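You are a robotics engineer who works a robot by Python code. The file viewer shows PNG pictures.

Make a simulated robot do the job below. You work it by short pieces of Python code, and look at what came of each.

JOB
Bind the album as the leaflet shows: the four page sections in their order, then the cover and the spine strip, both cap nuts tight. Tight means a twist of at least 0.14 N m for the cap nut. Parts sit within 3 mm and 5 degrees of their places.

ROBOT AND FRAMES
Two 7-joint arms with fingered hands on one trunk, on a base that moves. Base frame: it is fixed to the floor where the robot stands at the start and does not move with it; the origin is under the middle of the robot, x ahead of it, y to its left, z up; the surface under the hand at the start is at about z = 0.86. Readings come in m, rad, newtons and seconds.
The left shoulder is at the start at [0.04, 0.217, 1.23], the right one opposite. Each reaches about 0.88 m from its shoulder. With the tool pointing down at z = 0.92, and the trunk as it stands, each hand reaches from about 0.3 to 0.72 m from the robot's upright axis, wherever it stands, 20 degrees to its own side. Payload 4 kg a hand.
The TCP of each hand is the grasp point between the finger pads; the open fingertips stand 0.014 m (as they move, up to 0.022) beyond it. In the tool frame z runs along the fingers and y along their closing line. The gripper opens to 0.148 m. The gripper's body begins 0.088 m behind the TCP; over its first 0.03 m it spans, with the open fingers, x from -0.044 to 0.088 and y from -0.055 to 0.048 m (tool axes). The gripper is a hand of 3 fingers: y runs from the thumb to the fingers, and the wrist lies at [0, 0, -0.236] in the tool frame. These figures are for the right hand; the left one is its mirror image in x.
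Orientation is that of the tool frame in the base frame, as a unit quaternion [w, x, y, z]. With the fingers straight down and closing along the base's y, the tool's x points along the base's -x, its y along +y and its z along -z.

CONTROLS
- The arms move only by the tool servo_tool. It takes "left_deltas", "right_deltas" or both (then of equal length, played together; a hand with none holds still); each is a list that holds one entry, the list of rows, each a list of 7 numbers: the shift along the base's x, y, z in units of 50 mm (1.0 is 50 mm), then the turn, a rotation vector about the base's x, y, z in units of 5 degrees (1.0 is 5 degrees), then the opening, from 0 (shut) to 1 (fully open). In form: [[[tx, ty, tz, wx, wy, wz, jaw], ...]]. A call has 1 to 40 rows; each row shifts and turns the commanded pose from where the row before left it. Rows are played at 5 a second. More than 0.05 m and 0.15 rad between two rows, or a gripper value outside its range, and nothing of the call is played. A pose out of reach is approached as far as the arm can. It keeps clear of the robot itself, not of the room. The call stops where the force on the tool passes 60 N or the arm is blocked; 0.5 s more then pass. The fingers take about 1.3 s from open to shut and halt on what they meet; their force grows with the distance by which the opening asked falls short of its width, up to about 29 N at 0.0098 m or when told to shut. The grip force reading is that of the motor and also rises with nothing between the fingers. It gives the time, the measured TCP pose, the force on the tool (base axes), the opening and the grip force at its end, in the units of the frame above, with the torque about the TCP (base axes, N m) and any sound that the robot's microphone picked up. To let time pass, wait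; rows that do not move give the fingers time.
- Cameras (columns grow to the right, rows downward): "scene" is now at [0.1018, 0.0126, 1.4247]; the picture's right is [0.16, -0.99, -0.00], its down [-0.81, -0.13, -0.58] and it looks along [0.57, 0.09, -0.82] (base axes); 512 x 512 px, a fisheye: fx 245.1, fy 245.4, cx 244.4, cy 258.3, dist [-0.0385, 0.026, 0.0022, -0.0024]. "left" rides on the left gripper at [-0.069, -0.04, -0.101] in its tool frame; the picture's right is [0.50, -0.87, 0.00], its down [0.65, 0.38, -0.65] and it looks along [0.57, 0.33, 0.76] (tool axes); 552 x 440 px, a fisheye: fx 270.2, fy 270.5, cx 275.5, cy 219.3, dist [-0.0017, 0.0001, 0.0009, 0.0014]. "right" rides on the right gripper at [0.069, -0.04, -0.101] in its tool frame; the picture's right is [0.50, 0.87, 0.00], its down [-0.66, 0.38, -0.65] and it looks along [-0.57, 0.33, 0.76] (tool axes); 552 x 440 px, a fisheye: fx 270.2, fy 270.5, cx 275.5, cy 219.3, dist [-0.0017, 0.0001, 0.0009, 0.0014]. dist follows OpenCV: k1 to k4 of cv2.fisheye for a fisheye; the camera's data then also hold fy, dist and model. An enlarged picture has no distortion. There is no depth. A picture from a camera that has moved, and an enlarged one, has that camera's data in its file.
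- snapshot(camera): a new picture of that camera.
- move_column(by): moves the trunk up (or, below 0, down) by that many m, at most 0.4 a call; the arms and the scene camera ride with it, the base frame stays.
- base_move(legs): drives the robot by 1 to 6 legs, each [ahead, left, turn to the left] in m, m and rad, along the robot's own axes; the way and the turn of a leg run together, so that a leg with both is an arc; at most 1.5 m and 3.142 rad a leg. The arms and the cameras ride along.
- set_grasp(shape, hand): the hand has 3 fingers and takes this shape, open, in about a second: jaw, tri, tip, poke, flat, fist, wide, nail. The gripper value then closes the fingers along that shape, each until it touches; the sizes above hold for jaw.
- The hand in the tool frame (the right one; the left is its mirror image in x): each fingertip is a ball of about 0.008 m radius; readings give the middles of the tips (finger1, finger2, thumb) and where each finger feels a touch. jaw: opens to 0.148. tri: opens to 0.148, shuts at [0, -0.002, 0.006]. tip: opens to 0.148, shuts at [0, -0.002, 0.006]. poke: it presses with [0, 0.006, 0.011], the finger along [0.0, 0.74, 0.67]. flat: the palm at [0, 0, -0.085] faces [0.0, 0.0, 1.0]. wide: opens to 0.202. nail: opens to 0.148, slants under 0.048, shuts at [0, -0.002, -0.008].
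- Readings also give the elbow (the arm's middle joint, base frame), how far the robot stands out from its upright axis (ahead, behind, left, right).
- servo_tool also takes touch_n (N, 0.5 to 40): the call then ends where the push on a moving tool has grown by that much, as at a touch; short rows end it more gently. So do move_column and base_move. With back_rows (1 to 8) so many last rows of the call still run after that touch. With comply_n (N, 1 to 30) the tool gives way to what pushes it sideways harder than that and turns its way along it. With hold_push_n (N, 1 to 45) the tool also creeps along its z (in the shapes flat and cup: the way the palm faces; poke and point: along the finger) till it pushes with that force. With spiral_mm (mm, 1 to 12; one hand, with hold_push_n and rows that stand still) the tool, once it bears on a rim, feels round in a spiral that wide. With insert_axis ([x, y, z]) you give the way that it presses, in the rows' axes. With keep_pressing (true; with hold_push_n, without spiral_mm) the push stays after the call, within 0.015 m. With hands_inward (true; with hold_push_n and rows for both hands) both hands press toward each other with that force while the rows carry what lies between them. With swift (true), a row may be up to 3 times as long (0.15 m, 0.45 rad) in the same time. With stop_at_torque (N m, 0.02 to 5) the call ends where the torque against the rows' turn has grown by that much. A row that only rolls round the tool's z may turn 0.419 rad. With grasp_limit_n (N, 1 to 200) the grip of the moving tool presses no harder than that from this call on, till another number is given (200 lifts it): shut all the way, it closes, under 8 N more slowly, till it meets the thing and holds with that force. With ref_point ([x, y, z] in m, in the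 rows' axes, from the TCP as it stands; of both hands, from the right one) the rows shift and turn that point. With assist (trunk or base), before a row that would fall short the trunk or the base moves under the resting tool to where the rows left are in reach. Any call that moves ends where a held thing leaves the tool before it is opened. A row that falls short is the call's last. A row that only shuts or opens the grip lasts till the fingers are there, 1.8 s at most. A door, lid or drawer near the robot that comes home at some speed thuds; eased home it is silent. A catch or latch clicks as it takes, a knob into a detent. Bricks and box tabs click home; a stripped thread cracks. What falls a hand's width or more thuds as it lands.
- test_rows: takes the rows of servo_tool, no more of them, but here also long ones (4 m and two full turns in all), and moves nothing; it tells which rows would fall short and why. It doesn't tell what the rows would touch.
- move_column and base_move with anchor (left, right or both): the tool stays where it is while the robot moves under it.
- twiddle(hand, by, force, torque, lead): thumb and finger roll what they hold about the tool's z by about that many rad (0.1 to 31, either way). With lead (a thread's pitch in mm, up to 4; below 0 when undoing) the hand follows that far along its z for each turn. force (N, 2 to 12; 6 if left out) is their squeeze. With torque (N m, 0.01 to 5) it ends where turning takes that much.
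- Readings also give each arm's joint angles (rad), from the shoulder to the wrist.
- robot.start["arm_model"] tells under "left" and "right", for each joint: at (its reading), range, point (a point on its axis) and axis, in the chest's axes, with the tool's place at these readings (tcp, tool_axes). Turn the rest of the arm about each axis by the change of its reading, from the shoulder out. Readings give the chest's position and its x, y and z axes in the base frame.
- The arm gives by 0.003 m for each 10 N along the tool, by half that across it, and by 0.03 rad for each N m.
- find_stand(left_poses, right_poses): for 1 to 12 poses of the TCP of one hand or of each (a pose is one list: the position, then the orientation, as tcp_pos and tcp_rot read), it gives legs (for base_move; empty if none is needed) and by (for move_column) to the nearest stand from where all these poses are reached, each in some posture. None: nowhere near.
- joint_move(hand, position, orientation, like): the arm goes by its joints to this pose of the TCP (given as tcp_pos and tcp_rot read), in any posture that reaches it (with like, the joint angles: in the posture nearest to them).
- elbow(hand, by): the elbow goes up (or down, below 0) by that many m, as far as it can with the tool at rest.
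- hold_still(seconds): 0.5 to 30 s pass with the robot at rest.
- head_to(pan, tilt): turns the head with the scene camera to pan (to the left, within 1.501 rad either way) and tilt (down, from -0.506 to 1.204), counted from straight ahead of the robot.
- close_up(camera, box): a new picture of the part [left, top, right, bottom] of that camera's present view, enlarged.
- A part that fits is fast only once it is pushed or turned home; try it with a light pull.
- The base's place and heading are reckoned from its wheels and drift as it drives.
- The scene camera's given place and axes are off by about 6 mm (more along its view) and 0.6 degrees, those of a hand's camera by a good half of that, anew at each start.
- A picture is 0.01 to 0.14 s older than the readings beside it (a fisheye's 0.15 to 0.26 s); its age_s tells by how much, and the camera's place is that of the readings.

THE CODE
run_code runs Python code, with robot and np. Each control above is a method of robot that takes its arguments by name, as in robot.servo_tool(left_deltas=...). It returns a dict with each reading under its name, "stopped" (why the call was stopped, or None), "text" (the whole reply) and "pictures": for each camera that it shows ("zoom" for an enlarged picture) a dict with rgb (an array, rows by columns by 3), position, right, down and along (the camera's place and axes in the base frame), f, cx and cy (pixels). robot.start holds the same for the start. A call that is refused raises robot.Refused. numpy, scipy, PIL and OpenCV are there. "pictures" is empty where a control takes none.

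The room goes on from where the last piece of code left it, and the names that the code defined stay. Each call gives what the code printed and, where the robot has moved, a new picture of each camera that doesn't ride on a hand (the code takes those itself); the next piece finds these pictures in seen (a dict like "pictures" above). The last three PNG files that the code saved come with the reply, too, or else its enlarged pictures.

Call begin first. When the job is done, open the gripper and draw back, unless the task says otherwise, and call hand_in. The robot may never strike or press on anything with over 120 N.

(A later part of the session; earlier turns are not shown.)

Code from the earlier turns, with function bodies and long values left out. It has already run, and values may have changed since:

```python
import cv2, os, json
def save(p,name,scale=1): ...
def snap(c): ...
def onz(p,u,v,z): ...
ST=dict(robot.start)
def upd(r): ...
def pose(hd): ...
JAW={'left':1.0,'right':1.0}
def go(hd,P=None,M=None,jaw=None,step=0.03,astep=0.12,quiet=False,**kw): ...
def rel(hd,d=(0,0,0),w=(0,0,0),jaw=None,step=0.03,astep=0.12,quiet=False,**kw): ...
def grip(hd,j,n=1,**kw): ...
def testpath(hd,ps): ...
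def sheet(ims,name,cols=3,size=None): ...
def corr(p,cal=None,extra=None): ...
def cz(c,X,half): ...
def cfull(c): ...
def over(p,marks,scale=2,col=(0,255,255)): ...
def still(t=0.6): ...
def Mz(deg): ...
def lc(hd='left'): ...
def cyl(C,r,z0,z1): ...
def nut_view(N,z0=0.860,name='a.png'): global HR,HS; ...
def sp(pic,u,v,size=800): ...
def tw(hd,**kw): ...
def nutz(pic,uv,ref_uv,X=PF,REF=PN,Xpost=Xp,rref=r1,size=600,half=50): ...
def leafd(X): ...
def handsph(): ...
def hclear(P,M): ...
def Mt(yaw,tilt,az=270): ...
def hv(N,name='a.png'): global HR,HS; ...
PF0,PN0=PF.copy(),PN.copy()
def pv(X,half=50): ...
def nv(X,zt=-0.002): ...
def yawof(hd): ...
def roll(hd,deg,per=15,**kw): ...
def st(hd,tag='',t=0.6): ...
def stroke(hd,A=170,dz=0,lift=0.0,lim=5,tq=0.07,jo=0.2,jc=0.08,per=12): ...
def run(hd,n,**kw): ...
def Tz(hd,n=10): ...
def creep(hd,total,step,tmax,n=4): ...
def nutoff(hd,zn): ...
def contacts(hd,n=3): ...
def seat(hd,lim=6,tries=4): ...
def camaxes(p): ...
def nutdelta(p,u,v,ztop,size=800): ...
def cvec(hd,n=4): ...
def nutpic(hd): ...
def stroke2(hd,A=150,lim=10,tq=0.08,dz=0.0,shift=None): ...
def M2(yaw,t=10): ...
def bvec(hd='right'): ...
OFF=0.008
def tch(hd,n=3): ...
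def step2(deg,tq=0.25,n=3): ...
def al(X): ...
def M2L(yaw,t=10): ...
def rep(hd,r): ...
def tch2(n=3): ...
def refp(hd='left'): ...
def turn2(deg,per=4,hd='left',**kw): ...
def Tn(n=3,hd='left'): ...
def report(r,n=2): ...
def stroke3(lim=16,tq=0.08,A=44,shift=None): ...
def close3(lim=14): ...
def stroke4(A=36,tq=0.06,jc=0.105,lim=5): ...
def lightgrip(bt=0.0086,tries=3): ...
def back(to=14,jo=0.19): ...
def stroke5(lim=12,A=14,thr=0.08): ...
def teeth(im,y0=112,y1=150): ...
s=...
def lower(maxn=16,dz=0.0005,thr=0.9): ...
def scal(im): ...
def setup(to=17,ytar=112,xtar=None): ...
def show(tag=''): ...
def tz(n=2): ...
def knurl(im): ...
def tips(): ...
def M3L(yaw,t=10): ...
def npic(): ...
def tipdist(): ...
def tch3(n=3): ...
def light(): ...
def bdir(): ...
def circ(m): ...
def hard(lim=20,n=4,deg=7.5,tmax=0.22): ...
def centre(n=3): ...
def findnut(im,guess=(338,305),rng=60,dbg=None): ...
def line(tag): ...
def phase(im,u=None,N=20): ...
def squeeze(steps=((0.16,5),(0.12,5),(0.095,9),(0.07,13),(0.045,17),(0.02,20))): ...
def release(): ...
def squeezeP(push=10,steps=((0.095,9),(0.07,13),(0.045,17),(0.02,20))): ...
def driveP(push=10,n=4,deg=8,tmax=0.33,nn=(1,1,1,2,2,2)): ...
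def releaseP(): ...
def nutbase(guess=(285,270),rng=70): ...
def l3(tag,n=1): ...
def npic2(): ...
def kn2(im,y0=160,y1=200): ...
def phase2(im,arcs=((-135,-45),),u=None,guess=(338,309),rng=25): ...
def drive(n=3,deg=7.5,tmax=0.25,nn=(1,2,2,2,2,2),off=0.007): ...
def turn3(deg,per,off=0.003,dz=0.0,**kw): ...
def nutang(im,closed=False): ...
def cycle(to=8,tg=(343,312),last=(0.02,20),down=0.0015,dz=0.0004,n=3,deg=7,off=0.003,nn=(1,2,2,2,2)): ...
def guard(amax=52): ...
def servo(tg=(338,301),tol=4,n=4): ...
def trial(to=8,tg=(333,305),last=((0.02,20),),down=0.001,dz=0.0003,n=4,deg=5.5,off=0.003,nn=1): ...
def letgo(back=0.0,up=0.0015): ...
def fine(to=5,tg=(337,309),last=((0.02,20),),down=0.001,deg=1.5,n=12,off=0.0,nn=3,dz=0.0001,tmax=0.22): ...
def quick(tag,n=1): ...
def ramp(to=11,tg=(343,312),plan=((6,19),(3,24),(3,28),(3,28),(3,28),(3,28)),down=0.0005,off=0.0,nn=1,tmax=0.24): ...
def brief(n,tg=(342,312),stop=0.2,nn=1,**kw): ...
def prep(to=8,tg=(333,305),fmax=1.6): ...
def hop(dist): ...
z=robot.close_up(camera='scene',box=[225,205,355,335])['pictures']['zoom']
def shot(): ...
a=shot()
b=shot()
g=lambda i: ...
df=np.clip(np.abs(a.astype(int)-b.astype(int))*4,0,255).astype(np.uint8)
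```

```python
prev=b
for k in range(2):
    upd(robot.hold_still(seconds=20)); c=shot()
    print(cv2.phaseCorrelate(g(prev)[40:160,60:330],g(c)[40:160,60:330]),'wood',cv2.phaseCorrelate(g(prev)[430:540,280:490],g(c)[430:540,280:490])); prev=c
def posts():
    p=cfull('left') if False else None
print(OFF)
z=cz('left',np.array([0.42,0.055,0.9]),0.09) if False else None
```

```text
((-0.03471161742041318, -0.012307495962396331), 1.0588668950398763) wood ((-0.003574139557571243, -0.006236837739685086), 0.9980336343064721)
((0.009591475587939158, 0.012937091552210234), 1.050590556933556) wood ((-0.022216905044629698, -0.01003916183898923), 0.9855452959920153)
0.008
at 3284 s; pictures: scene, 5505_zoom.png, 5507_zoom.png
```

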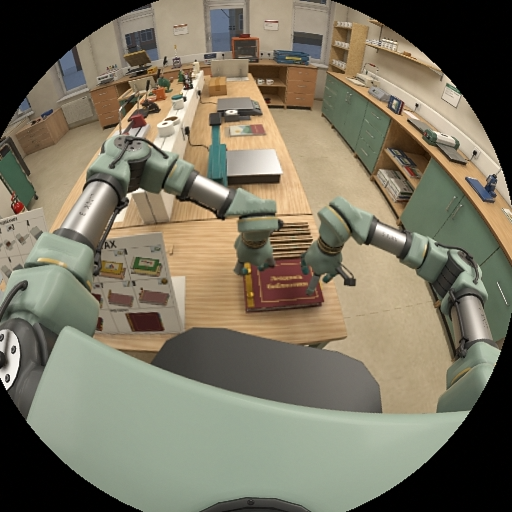

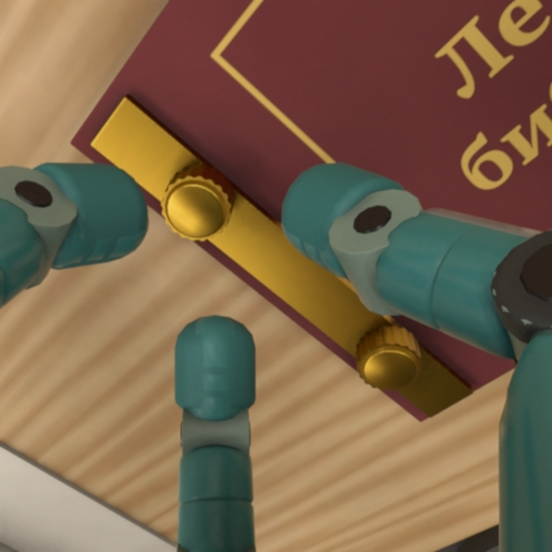

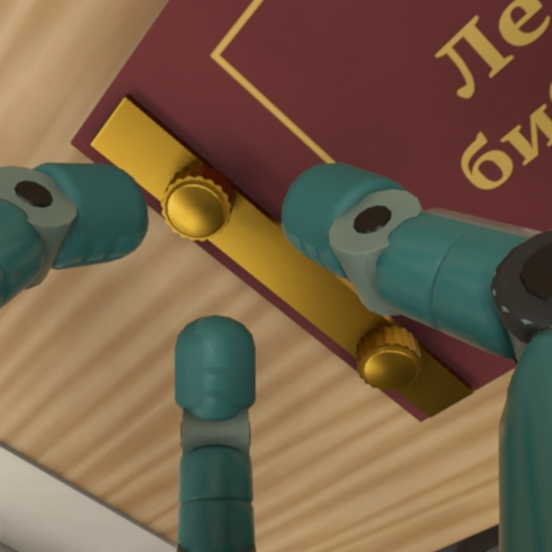

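```python
def czbox(c,box):
    b=snap(c); base={k:v for k,v in b.items() if k!='rgb'}; z=dict(robot.close_up(camera=c,box=box)['pictures']['zoom']); z['cam']=c; z['base']=base; return corr(z)
z=czbox('left',[190,100,410,320])
PF=onz(z,195,209,0.9058); PN=onz(z,388,368,0.9058); print(PF,PN,np.linalg.norm(PF-PN),np.degrees(np.arctan2(*(PF-PN)[1::-1])))
print(onz(z,72,144,0.892),onz(z,421,421,0.892))
rel('left',(0,0,0.06),step=0.015,quiet=True); lc()
s=cz('scene',np.array([0.43,-0.04,0.89]),0.19)
save(over(s,[PF,PN,PF0,PN0]+cyl(PF0,0.01,0.896,0.905)+cyl(PN0,0.01,0.896,0.905),scale=2),'n.png'); print(PF0,PN0)
```

```text
[0.4556 0.0592 0.9058] [0.3767 0.0508 0.9058] 0.07935024237810878 6.055918308584908
[0.4912 0.079  0.892 ] [0.3383 0.0616 0.892 ]
  clear upper/fore/hand [0.231, 0.195, 0.21] elbow [0.4106, 0.2961, 1.3579] [1.677, 0.41, -2.026, 1.93, -2.222, 1.44, -0.445]
Traceback (most recent call last):
  File "code256", line 7, in <module>
    s=cz('scene',np.array([0.43,-0.04,0.89]),0.19)
  File "code20", line 7, in cz
    z=dict(zoomat(c,X,half,corr(bb))); z['cam']=c; z['base']=bb['base']; return corr(z)
           ~~~~~~^^^^^^^^^^^^^^^^^^^
  File "code5", line 52, in zoomat
    return zoom(c,[round(u-half),round(v-half),round(u+half),round(v+half)])
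  File "code3", line 6, in zoom
    r=robot.close_up(camera=c,box=[int(b) for b in box]); return r['pictures']['zoom']
Refused: the box must be [left, top, right, bottom]
at 3285 s; pictures: scene, 5510_zoom.png
```

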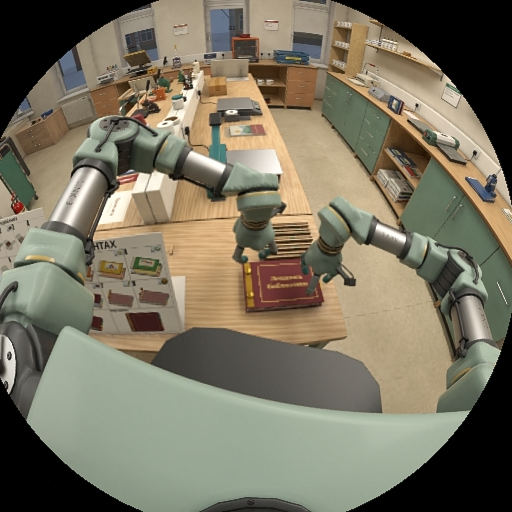

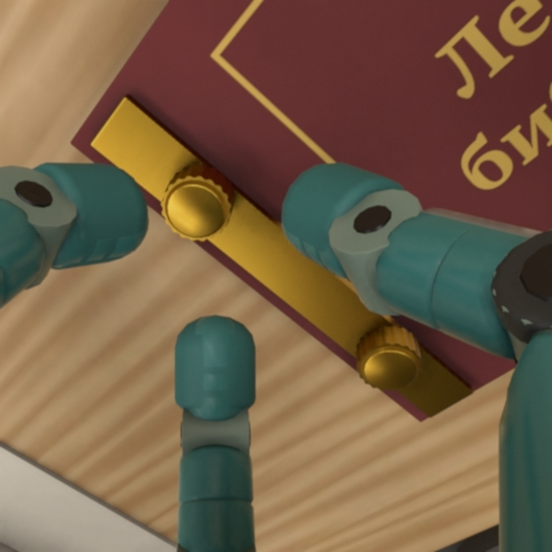

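```python
go('left',np.array([0.48,0.115,1.04]),Mz(10),step=0.02,astep=0.1); lc()
ctr=(PF+PN)/2+0.099*np.array([np.sin(np.radians(6.1)),-np.cos(np.radians(6.1)),0]); print(ctr)
P,M=pose('right'); go('right',np.array([ctr[0]-0.005,ctr[1],0.93]),Mz(6),step=0.015,touch_n=3)
rel('right',(0,0,-0.03),step=0.003,touch_n=3); r=grip('right',JAW['right'],n=6,quiet=True,hold_push_n=9); st('right')
def rshot(): return czbox('right',[380,140,550,310])
a=robot.snapshot(camera='right')['pictures']['right']['rgb']
r=rel('right',(-0.010,0.005,0),step=0.002,hold_push_n=9); st('right')
b=robot.snapshot(camera='right')['pictures']['right']['rgb']
sheet([a,b,np.clip(np.abs(a.astype(int)-b.astype(int))*3,0,255).astype(np.uint8)],'n.png',cols=3)
```

```text
left t=3287.5 p [0.4795 0.1156 1.0405] F [0.3, 0.1, 0.4] w 0.0343 gf 0.2  
  clear upper/fore/hand [0.238, 0.194, 0.152] elbow [0.3956, 0.3729, 1.3636] [1.702, 0.618, -1.939, 1.819, -1.981, 1.503, -0.442]
[ 0.4267 -0.0435  0.9058]
right t=3291.9 p [ 0.4221 -0.0438  0.9318] F [-1.0, -1.0, -0.2] w 0.0512 gf 0.0  
right t=3294.3 p [ 0.4231 -0.0434  0.9066] F [0.0, 0.5, 9.9] w 0.0521 gf 0.1  
 p [ 0.4235 -0.0433  0.9066] yaw 6.1 F [-0.08, 0.44, 9.26] Tz 0.01 w 0.0521 gf 0.0 touch [(32.2, 15.1), (32.4, 16.1), (35.9, 12.7)] j7 2.028 
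right t=3298.5 p [ 0.4125 -0.0389  0.9063] F [0.1, 0.3, 6.6] w 0.0521 gf 0.1 [[0.0292, 0.0159, 0.015], [-0.0286, 0.0163, 0.0155], [-0.0002, -0.0355, 0.0138]] 
 p [ 0.4123 -0.0388  0.9063] yaw 6.2 F [-0.25, 0.29, 9.11] Tz -0.03 w 0.0521 gf 0.0 touch [(33.2, 15.3), (31.9, 14.8), (36.0, 14.2)] j7 2.061
at 3299 s; pictures: scene, n.png
```

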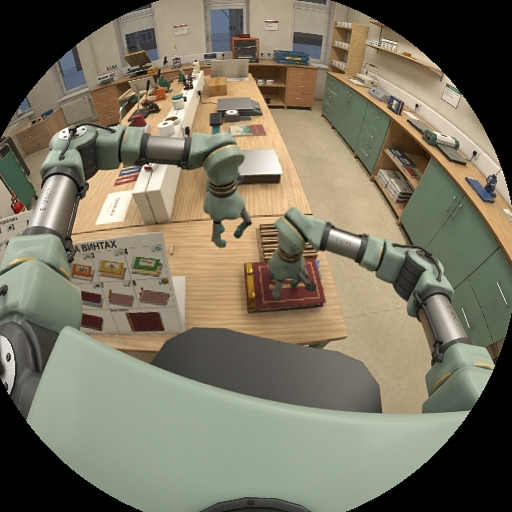

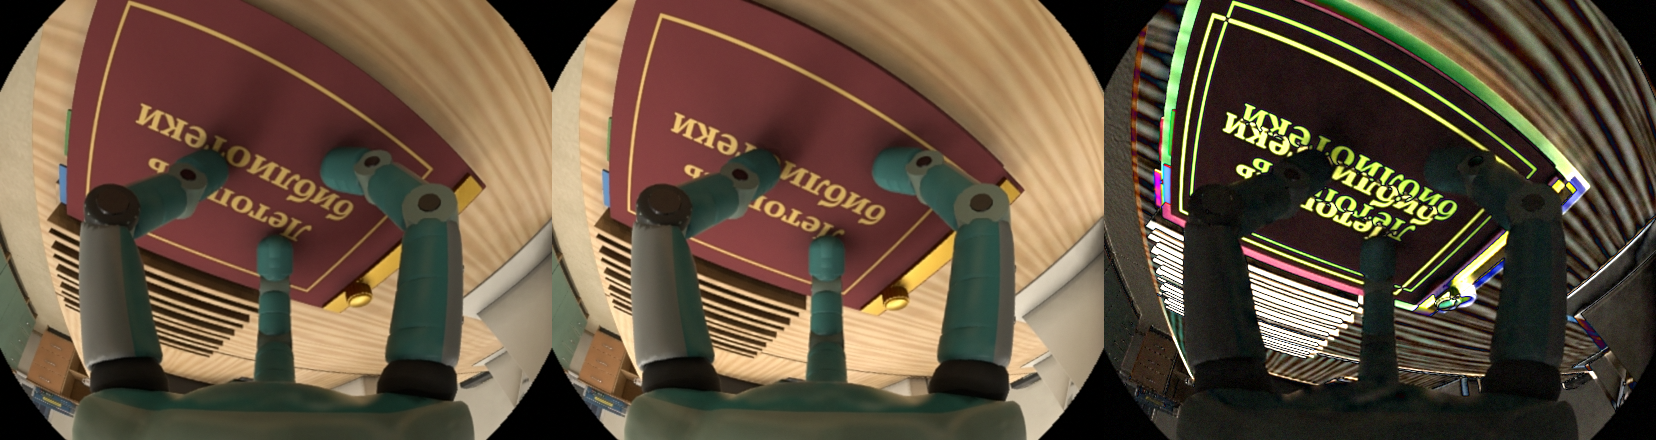

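```python
rel('right',(0,0,0.02),step=0.005,quiet=True); grip('right',0.68,n=1,quiet=True); still()
P=pose('right')[0]; rel('right',(ctr[0]-0.003-P[0],ctr[1]-0.003-P[1],0),quiet=True); print((np.array(ST['right_fingertips'])*1e3).round(1))
rel('right',(0,0,-0.03),step=0.002,touch_n=3); st('right')
a=robot.snapshot(camera='right')['pictures']['right']['rgb']
r=rel('right',(-0.010,0.005,0),step=0.003); st('right')
b=robot.snapshot(camera='right')['pictures']['right']['rgb']
sheet([a,b,np.clip(np.abs(a.astype(int)-b.astype(int))*3,0,255).astype(np.uint8)],'n.png',cols=3)
```

```text
[[ 50.8  29.1   5.1]
 [-50.3  29.5   6.6]
 [ -0.2 -58.4   6.6]]
right t=3308.7 p [ 0.4224 -0.0459  0.9057] F [0.4, 0.5, 1.0] w 0.0997 gf 0.1 [None, [-0.0533, 0.0298, 0.015], None] STOP:stopped in row 11 (right hand): the force on the tool changed by as much as was asked; the commanded pose now lies on the row's line, as far along as the tool got
 p [ 0.4222 -0.0459  0.9057] yaw 6.1 F [0.14, 0.44, 1.38] Tz -0.02 w 0.1008 gf 0.2 touch [None, (60.7, 15.0), None] j7 2.028 
right t=3310.4 p [ 0.4129 -0.0418  0.9072] F [0.1, -0.6, 0.8] w 0.1008 gf 0.0 [None, [-0.0534, 0.0296, 0.015], None] 
 p [ 0.4129 -0.0417  0.9071] yaw 6.1 F [0.28, 0.03, 1.34] Tz -0.02 w 0.1004 gf 0.1 touch [None, (61.0, 14.7), None] j7 2.061
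at 3311 s; pictures: scene, n.png
```

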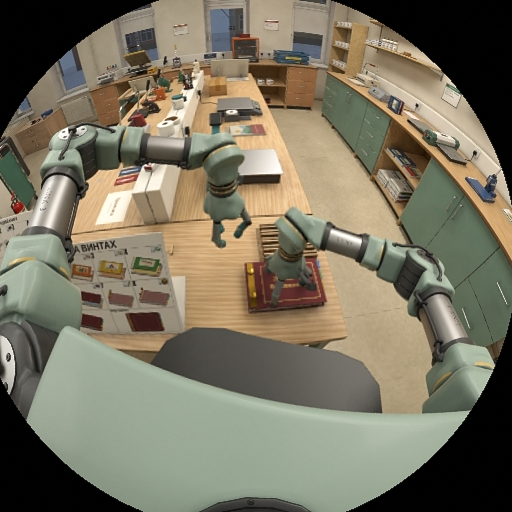

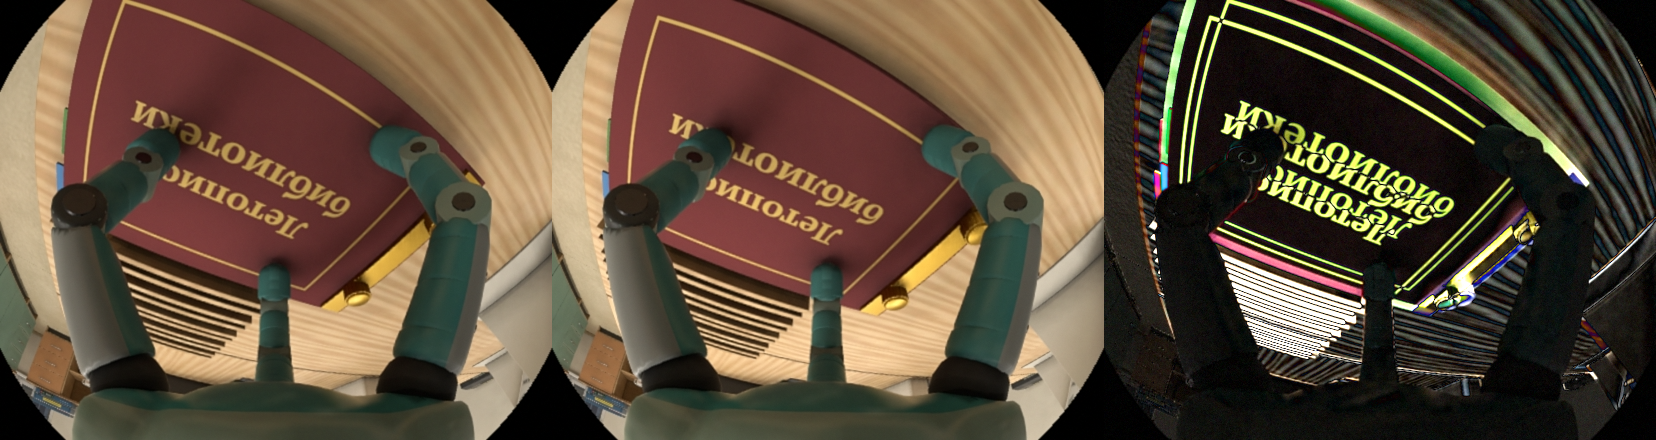

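```python
a=robot.snapshot(camera='right')['pictures']['right']['rgb']
rel('right',(0,0,-0.004),step=0.002)
r=rel('right',(-0.012,0.007,0),step=0.004); print(ST['right_force'],(np.array(ST['right_fingertips'])*1e3).round(1))
b=robot.snapshot(camera='right')['pictures']['right']['rgb']
rel('right',(0,0,0.015),step=0.005); 
sheet([a,b,np.clip(np.abs(a.astype(int)-b.astype(int))*3,0,255).astype(np.uint8)],'n.png',cols=3)
```

```text
right t=3312.0 p [ 0.4127 -0.0408  0.9059] F [-0.4, 0.1, 7.8] w 0.1007 gf 0.0 [[0.0521, 0.0288, 0.0144], [-0.0549, 0.0287, 0.0151], None] 
right t=3313.4 p [ 0.4025 -0.0358  0.906 ] F [4.0, -1.6, 8.5] w 0.0999 gf 0.0 [[0.0528, 0.0287, 0.0149], None, None] 
[4.0, -1.6, 8.5] [[ 48.8  28.7   6.2]
 [-51.5  29.1   6.7]
 [ -0.2 -58.4   6.6]]
right t=3314.4 p [ 0.4012 -0.034   0.9163] F [1.2, -0.5, -0.2] w 0.1023 gf 0.1
at 3314 s; pictures: scene, n.png
```

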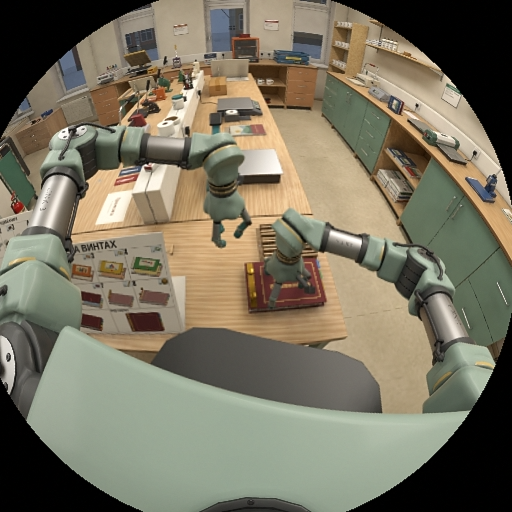

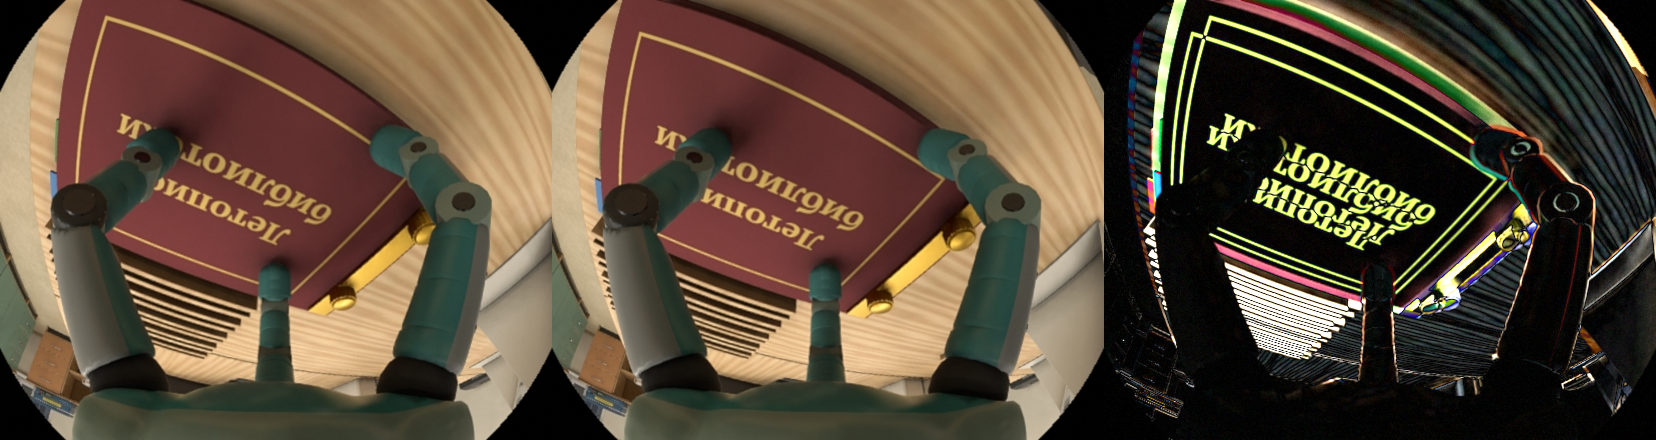

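```python
rel('right',(0,0,0.07),step=0.015,quiet=True); grip('right',0.1,n=1,quiet=True,grasp_limit_n=8)
go('right',np.array([0.40,-0.20,1.0]),Mz(6),step=0.025)
s=czbox('scene',[225,205,355,335]); save(s['rgb'],'s.png')
Y3=-24.0
testpath('left',[(np.array([0.385,0.045,0.99]),M3L(Y3)),(np.array([0.385,0.045,0.91]),M3L(Y3)),(np.array([0.355,0.10,0.91]),M3L(Y3))])
go('left',np.array([0.45,0.06,1.0]),Mz(-5),step=0.02,astep=0.1,jaw=0.21); go('left',np.array([0.385,0.045,0.95]),M3L(Y3),step=0.015,astep=0.08); lc()
z=czbox('left',[190,100,410,320]); sheet([s['rgb'],z['rgb']],'n.png',cols=2,size=700)
```

```text
right t=3320.8 p [ 0.401  -0.1985  1.0005] F [-0.1, -0.4, 0.3] w 0.0151 gf 0.1  
4 every row is in reach
left fingertips at the last pose, as now bent (base frame): [[0.381, 0.103, 0.909], [0.341, 0.12, 0.903], [0.346, 0.077, 0.903]]
left t=3322.7 p [0.4495 0.0604 1.0008] F [0.7, 0.6, 0.1] w 0.0305 gf 0.1  
left t=3324.4 p [0.3838 0.0419 0.9497] F [-0.7, -0.3, -0.2] w 0.0305 gf 0.0  
  clear upper/fore/hand [0.192, 0.161, 0.205] elbow [0.416, 0.2799, 1.3152] [1.567, 0.351, -2.101, 2.066, -2.412, 1.419, -0.34]
at 3324 s; pictures: scene, s.png, n.png
```

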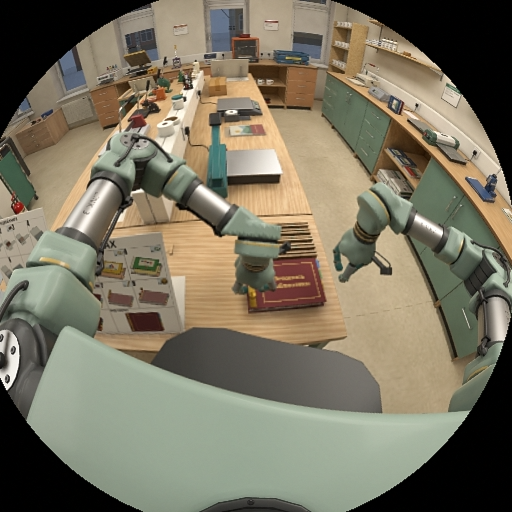

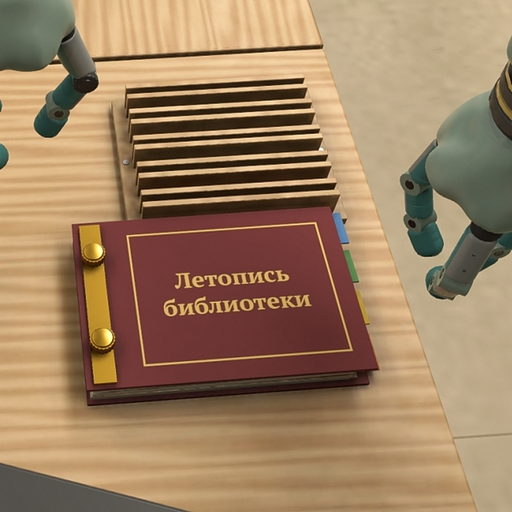

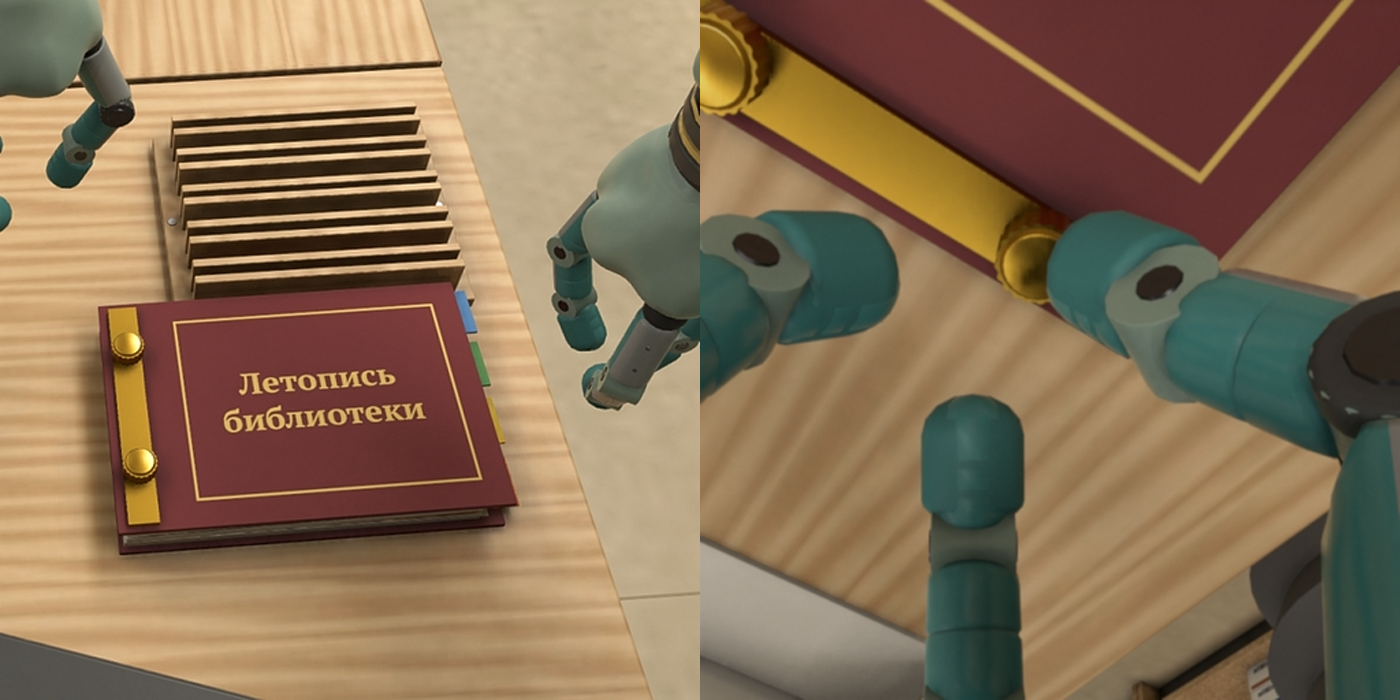

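```python
PN=onz(z,264,207,0.9058); print(PN)
P=pose('left')[0]; rel('left',(PN[0]+0.005-P[0],PN[1]+0.001-P[1],0),quiet=True)
rel('left',(0,0,0.918-pose('left')[0][2]),step=0.005,touch_n=3,quiet=True); d0=servo((330,250),tol=7,n=4)
rel('left',(0,0,0.912-pose('left')[0][2]),step=0.003,touch_n=3,quiet=True); st('left')
d=prep(0,(328,303),fmax=0.8)
squeeze(((0.16,5),(0.12,5),(0.095,6))); l3('hold')
sheet([d0,d,npic()],'n.png',cols=3)
```

```text
[0.3749 0.0414 0.9058]
 p [0.3797 0.0457 0.9131] yaw -24.0 F [-0.23, 0.09, -0.13] Tz 0.0 w 0.0305 gf 0.0 touch None j7 -0.311 
prep yaw -24.0 [0.3812 0.0464 0.9086] [0.4 0.7 2.3]
     nut px [326. 300.] rel -3.1 abs 19.1 (q 30)
  j 0.16 gf 3.1 td 31.0 [-1.2, -0.4, -0.3];  j 0.12 gf 3.3 td 31.0 [-1.8, -1.5, 0.1];  j 0.095 gf 4.3 td 31.0 [-0.6, -1.3, 0.0];
hold z 0.9080 gf 4.6 F [-1.09, -1.0, 0.31] Tz 0.01 R [12.7 16.2 18.2] tz [2.6 5.1 5.4] ang [151.  32. -90.] c [(5.9, 5.1), (10.7, 3.8), (11.8, 5.6)]
at 3356 s; pictures: scene, n.png
```

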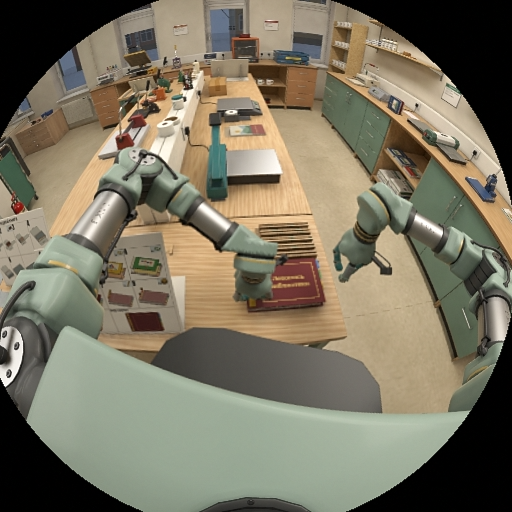

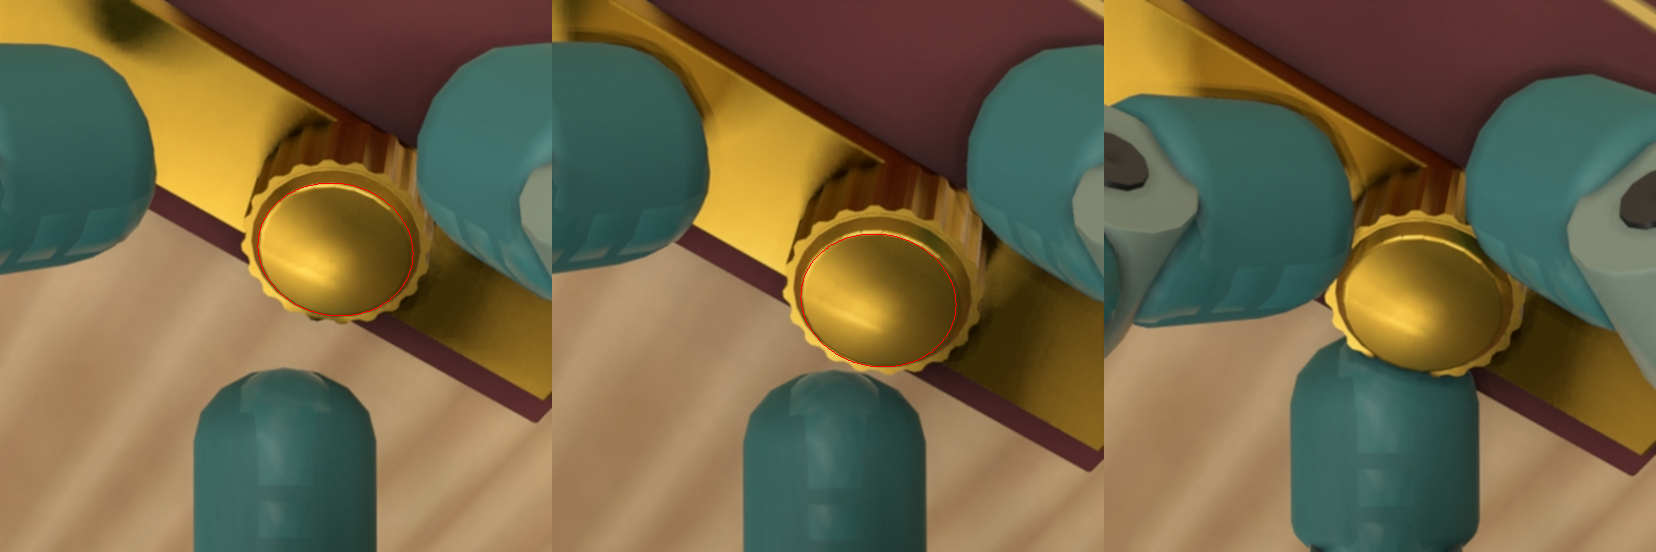

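```python
u=np.array([np.cos(np.radians(123)),np.sin(np.radians(123)),0]); ims=[]
for L in (0.008,0.016,0.016,0.017):
    r=rel('left',u*L,step=0.002,quiet=True,touch_n=10); l3('tow'); im=npic(); print('   ',pose('left')[0].round(4),findnut(im,(325,300),30)); c=lc(); ims.append(im)
    if r['stopped'] or tipdist()<27 or min(c)<0.085: break
s=czbox('scene',[205,215,345,355]); sheet(ims+[s['rgb']],'n.png',cols=3)
```

```text
tow z 0.9084 gf 5.9 F [1.06, -3.6, 0.2] Tz 0.03 R [12.5 15.5 17.7] tz [4.5 5.3 5.9] ang [149.  34. -91.] c [(6.2, 5.9), (9.9, 4.9), (11.7, 5.6)]
    [0.3797 0.0526 0.9084] [316. 291.]
  clear upper/fore/hand [0.159, 0.128, 0.195] elbow [0.4135, 0.282, 1.2839] [1.478, 0.354, -2.145, 2.033, -2.513, 1.388, -0.3]
tow z 0.9088 gf 5.8 F [2.28, -2.96, 0.04] Tz 0.01 R [13.2 16.1 17.7] tz [3.9 5.  5.9] ang [158.  30. -91.] c [(7.5, 5.7), (9.3, 5.1), (12.0, 6.7)]
    [0.3705 0.0657 0.9088] [314.5 285. ]
  clear upper/fore/hand [0.159, 0.123, 0.179] elbow [0.4104, 0.2891, 1.2816] [1.48, 0.384, -2.162, 2.089, -2.555, 1.401, -0.269]
tow z 0.9098 gf 5.6 F [1.49, -3.21, 0.06] Tz -0.01 R [12.1 16.1 17.7] tz [4.5 5.  5.9] ang [150.  30. -91.] c [(7.0, 6.1), (10.5, 4.6), (11.7, 6.1)]
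    [0.3615 0.0795 0.9098] [316.  286.5]
  clear upper/fore/hand [0.159, 0.119, 0.165] elbow [0.4117, 0.3027, 1.2856] [1.478, 0.412, -2.18, 2.14, -2.595, 1.414, -0.244]
tow z 0.9093 gf 5.8 F [1.84, -3.43, -0.14] Tz 0.04 R [13.1 16.1 17.7] tz [4.2 5.  5.9] ang [158.  30. -91.] c [(7.5, 7.2), (9.9, 5.2), (12.4, 6.3)]
    [0.3529 0.0941 0.9093] [314.5 283.5]
  clear upper/fore/hand [0.158, 0.116, 0.149] elbow [0.4079, 0.3111, 1.2824] [1.477, 0.443, -2.201, 2.19, -2.637, 1.428, -0.225]
at 3365 s; pictures: scene, n.png
```

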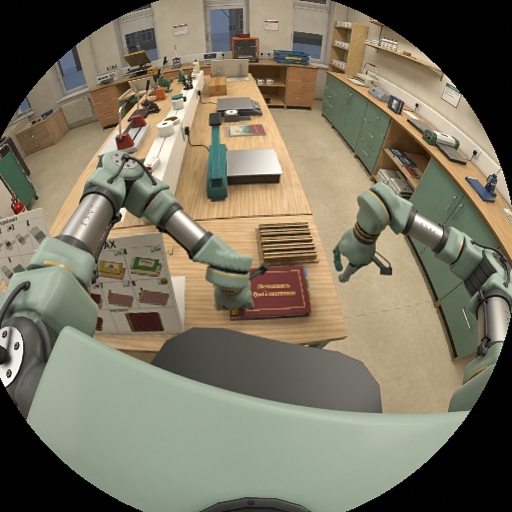

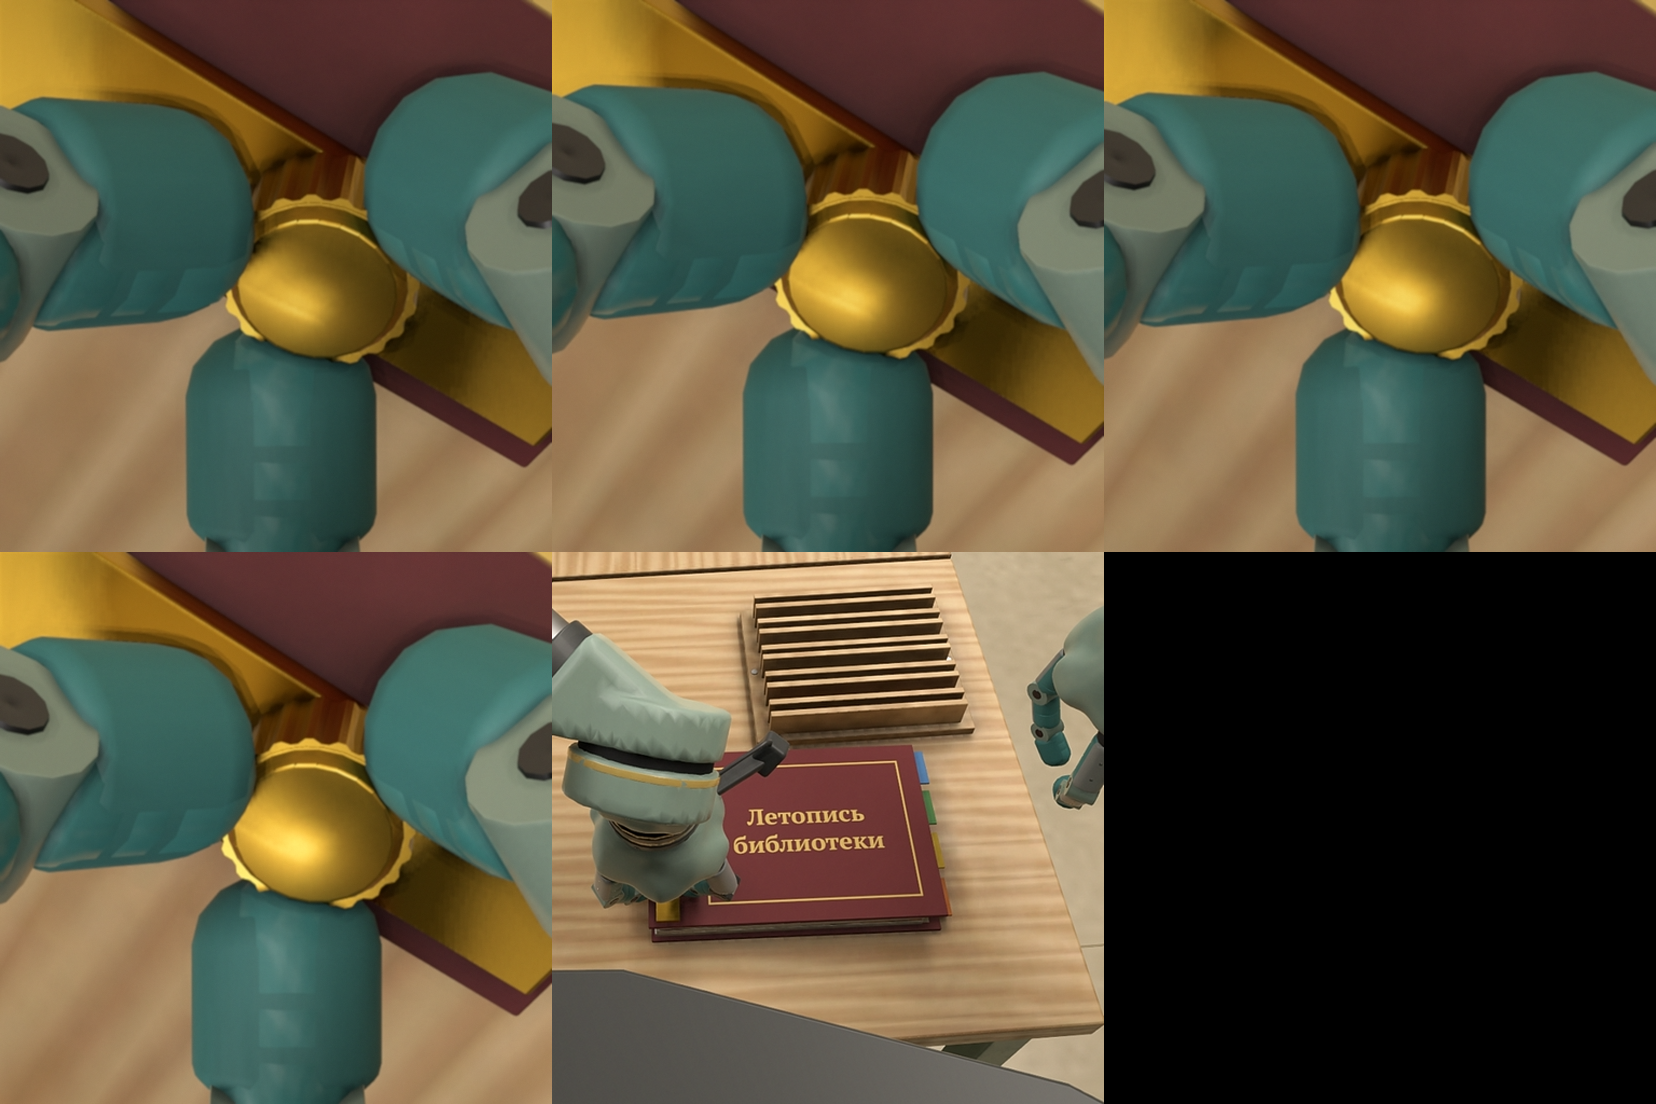

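```python
rel('left',-u*0.001,quiet=True); grip('left',0.235,n=1,quiet=True); still(0.5); nutang(npic())
rel('left',(0,0,0.04),step=0.008,quiet=True); z=czbox('left',[130,20,430,320])
go('left',np.array([0.47,0.12,1.04]),Mz(5),step=0.02,astep=0.1); lc()
s=czbox('scene',[205,215,345,355])
sheet([z['rgb'],s['rgb']],'n.png',cols=2,size=828)
```

```text
nut px [308. 273.] rel -3.4 abs 19.5 (q 16)
left t=3372.1 p [0.4691 0.1202 1.0382] F [-0.1, -0.9, -0.7] w 0.0339 gf 0.1  
  clear upper/fore/hand [0.244, 0.193, 0.144] elbow [0.3927, 0.3746, 1.3662] [1.714, 0.63, -1.969, 1.864, -1.979, 1.473, -0.485]
at 3372 s; pictures: scene, n.png
```

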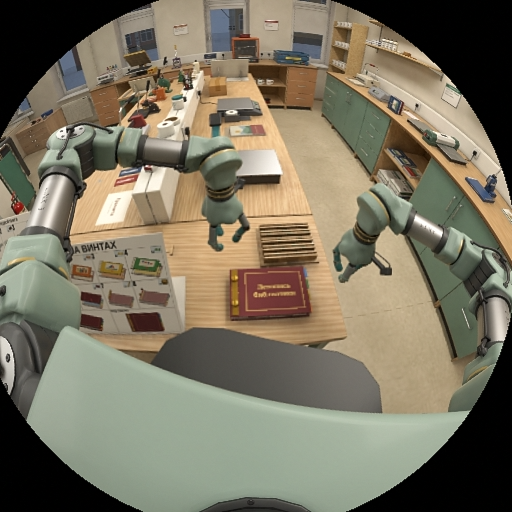

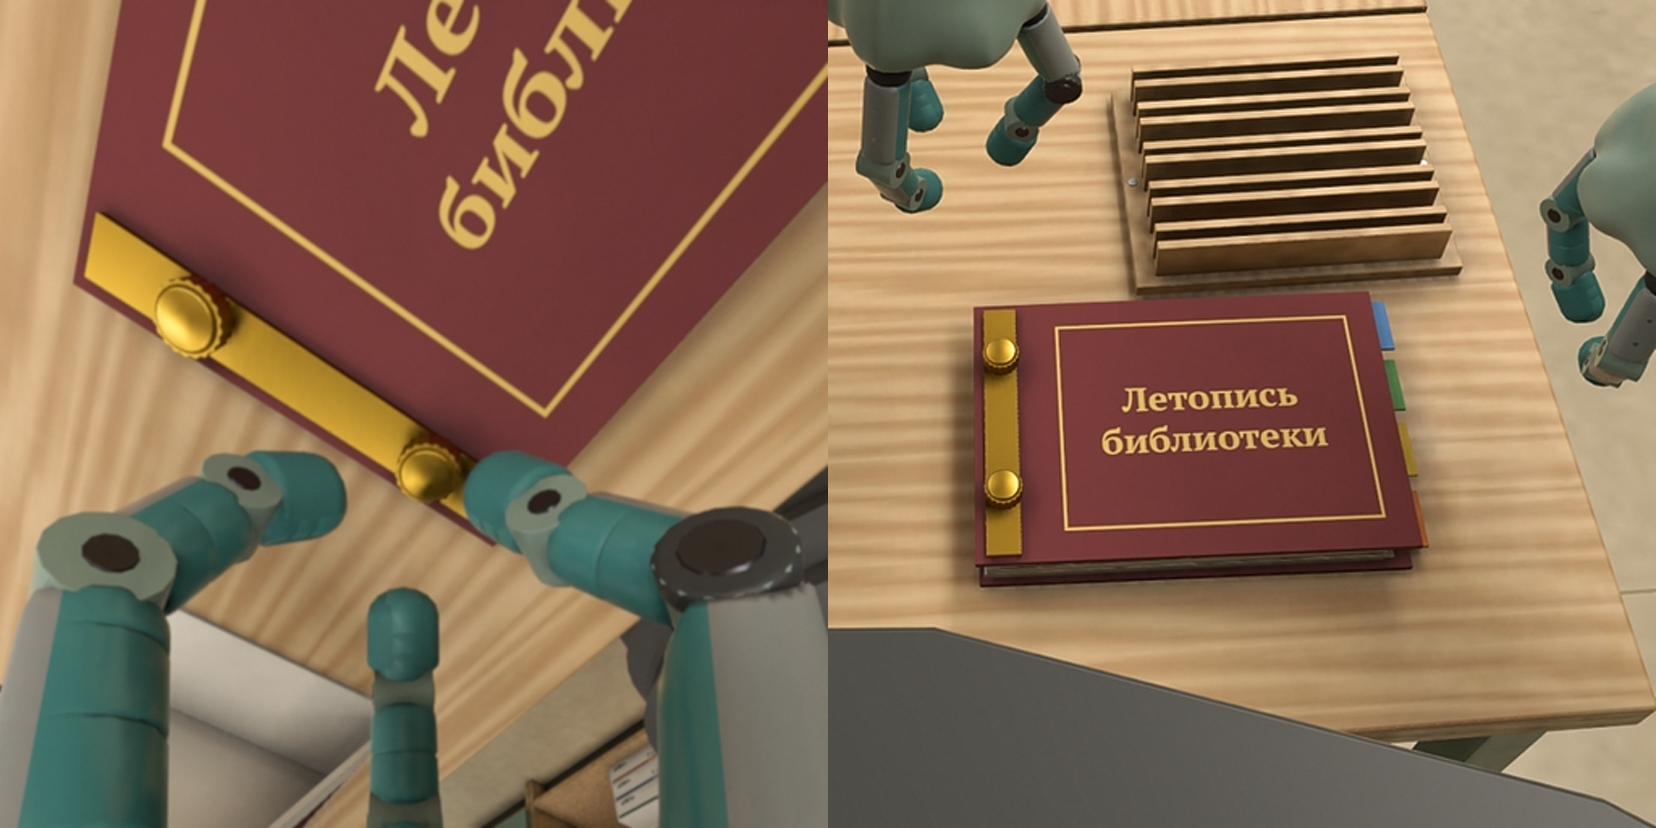

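```python
k=828/552; ks=828/s['rgb'].shape[0]
PF=onz(z,186/k,316/k,0.9058); PN=onz(z,425/k,472/k,0.9058); print('hand cam',PF.round(4),PN.round(4),np.degrees(np.arctan2(*(PF-PN)[1::-1])))
S=lambda x,y,zz: onz(s,(x-828)/ks,y/ks,zz).round(4)
print('scene nuts',S(1001,351,0.9058),S(1002,486,0.9058))
print('cover',S(974,307,0.892),S(1368,292,0.892),S(1425,547,0.892),S(975,563,0.892))
print('rack base',S(1137,295,0.86),S(1461,273,0.86),'top',S(1136,289,0.868))
print('slat bottom',S(1159,274,0.868),S(1446,257,0.868)); 
for zz in (0.89,0.9,0.91): print(zz,S(1157,243,zz),S(1451,226,zz))
p0=dict(robot.start['pictures']['scene']); p0['cam']='scene'; p0['base']={k_:v for k_,v in p0.items() if k_!='rgb'}; p0=corr(p0)
im=over(p0,[PF0,PN0,S(1137,295,0.86),S(1461,273,0.86),PF,PN],scale=4); save(im[900:1600,700:1700],'n.png')
```

```text
hand cam [0.4304 0.0971 0.9058] [0.3516 0.0915 0.9058] 4.0764029140369855
scene nuts [0.4307 0.0975 0.9058] [0.35   0.0921 0.9058]
cover [0.4676 0.116  0.892 ] [ 0.4857 -0.1127  0.892 ] [ 0.3301 -0.1261  0.892 ] [0.3133 0.1042 0.892 ]
rack base [0.4998 0.0202 0.86  ] [ 0.5227 -0.1796  0.86  ] top [0.4989 0.0212 0.868 ]
slat bottom [0.5104 0.0071 0.868 ] [ 0.5288 -0.1693  0.868 ]
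0.89 [0.518  0.0096 0.89  ] [ 0.5364 -0.1681  0.89  ]
0.9 [0.5109 0.0102 0.9   ] [ 0.5291 -0.1647  0.9   ]
0.91 [0.5038 0.0109 0.91  ] [ 0.5217 -0.1612  0.91  ]
at 3372 s; pictures: n.png
```

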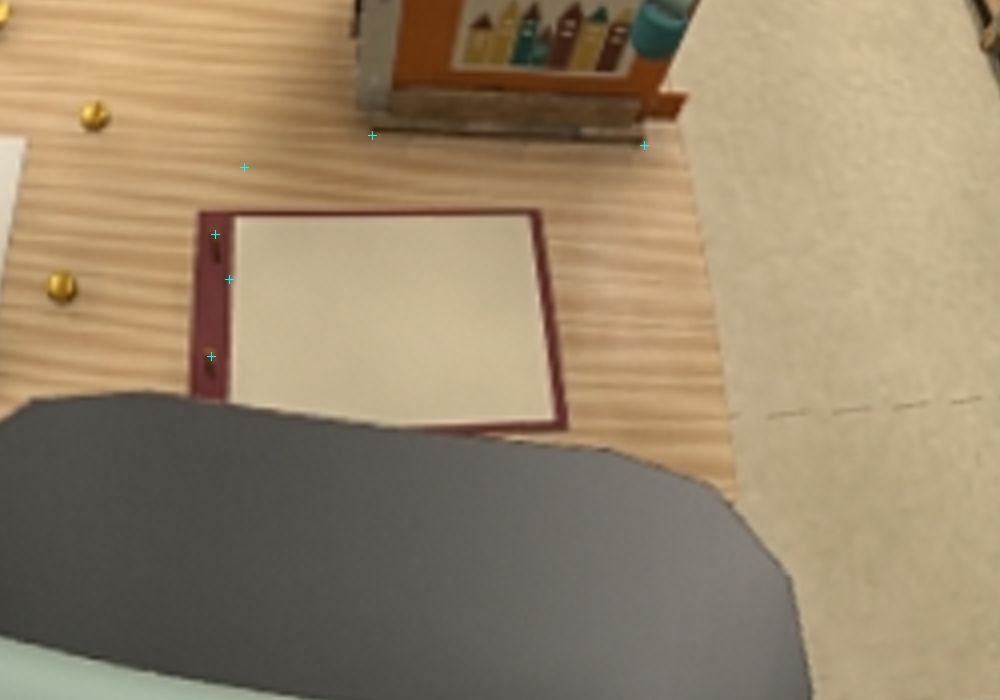

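```python
grip('left',0.02,n=1,quiet=True,grasp_limit_n=6)
testpath('left',[(np.array([0.497,0.042,0.96]),Mz(-26)),(np.array([0.497,0.042,0.894]),Mz(-26)),(np.array([0.445,0.042,0.894]),Mz(-26))])
go('left',np.array([0.497,0.042,0.96]),Mz(-26),step=0.02,astep=0.1); lc()
rel('left',(0,0,0.92-pose('left')[0][2]),step=0.006,touch_n=3)
a=robot.snapshot(camera='left')['pictures']['left']; s=czbox('scene',[205,195,345,335]); sheet([a,s],'n.png',cols=2,size=800)
```

```text
4 every row is in reach
left fingertips at the last pose, as now bent (base frame): [[0.455, 0.042, 0.889], [0.44, 0.049, 0.889], [0.441, 0.033, 0.889]]
left t=3375.7 p [0.497  0.0407 0.9612] F [0.8, -0.6, -0.4] w 0.0015 gf 0.0  
  clear upper/fore/hand [0.196, 0.166, 0.226] elbow [0.4165, 0.2845, 1.3194] [1.562, 0.375, -2.009, 1.543, -1.946, 1.328, -1.009]
left t=3377.8 p [0.4982 0.0408 0.9211] F [-0.3, 0.2, 0.0] w 0.0015 gf 0.0
at 3378 s; pictures: scene, n.png
```

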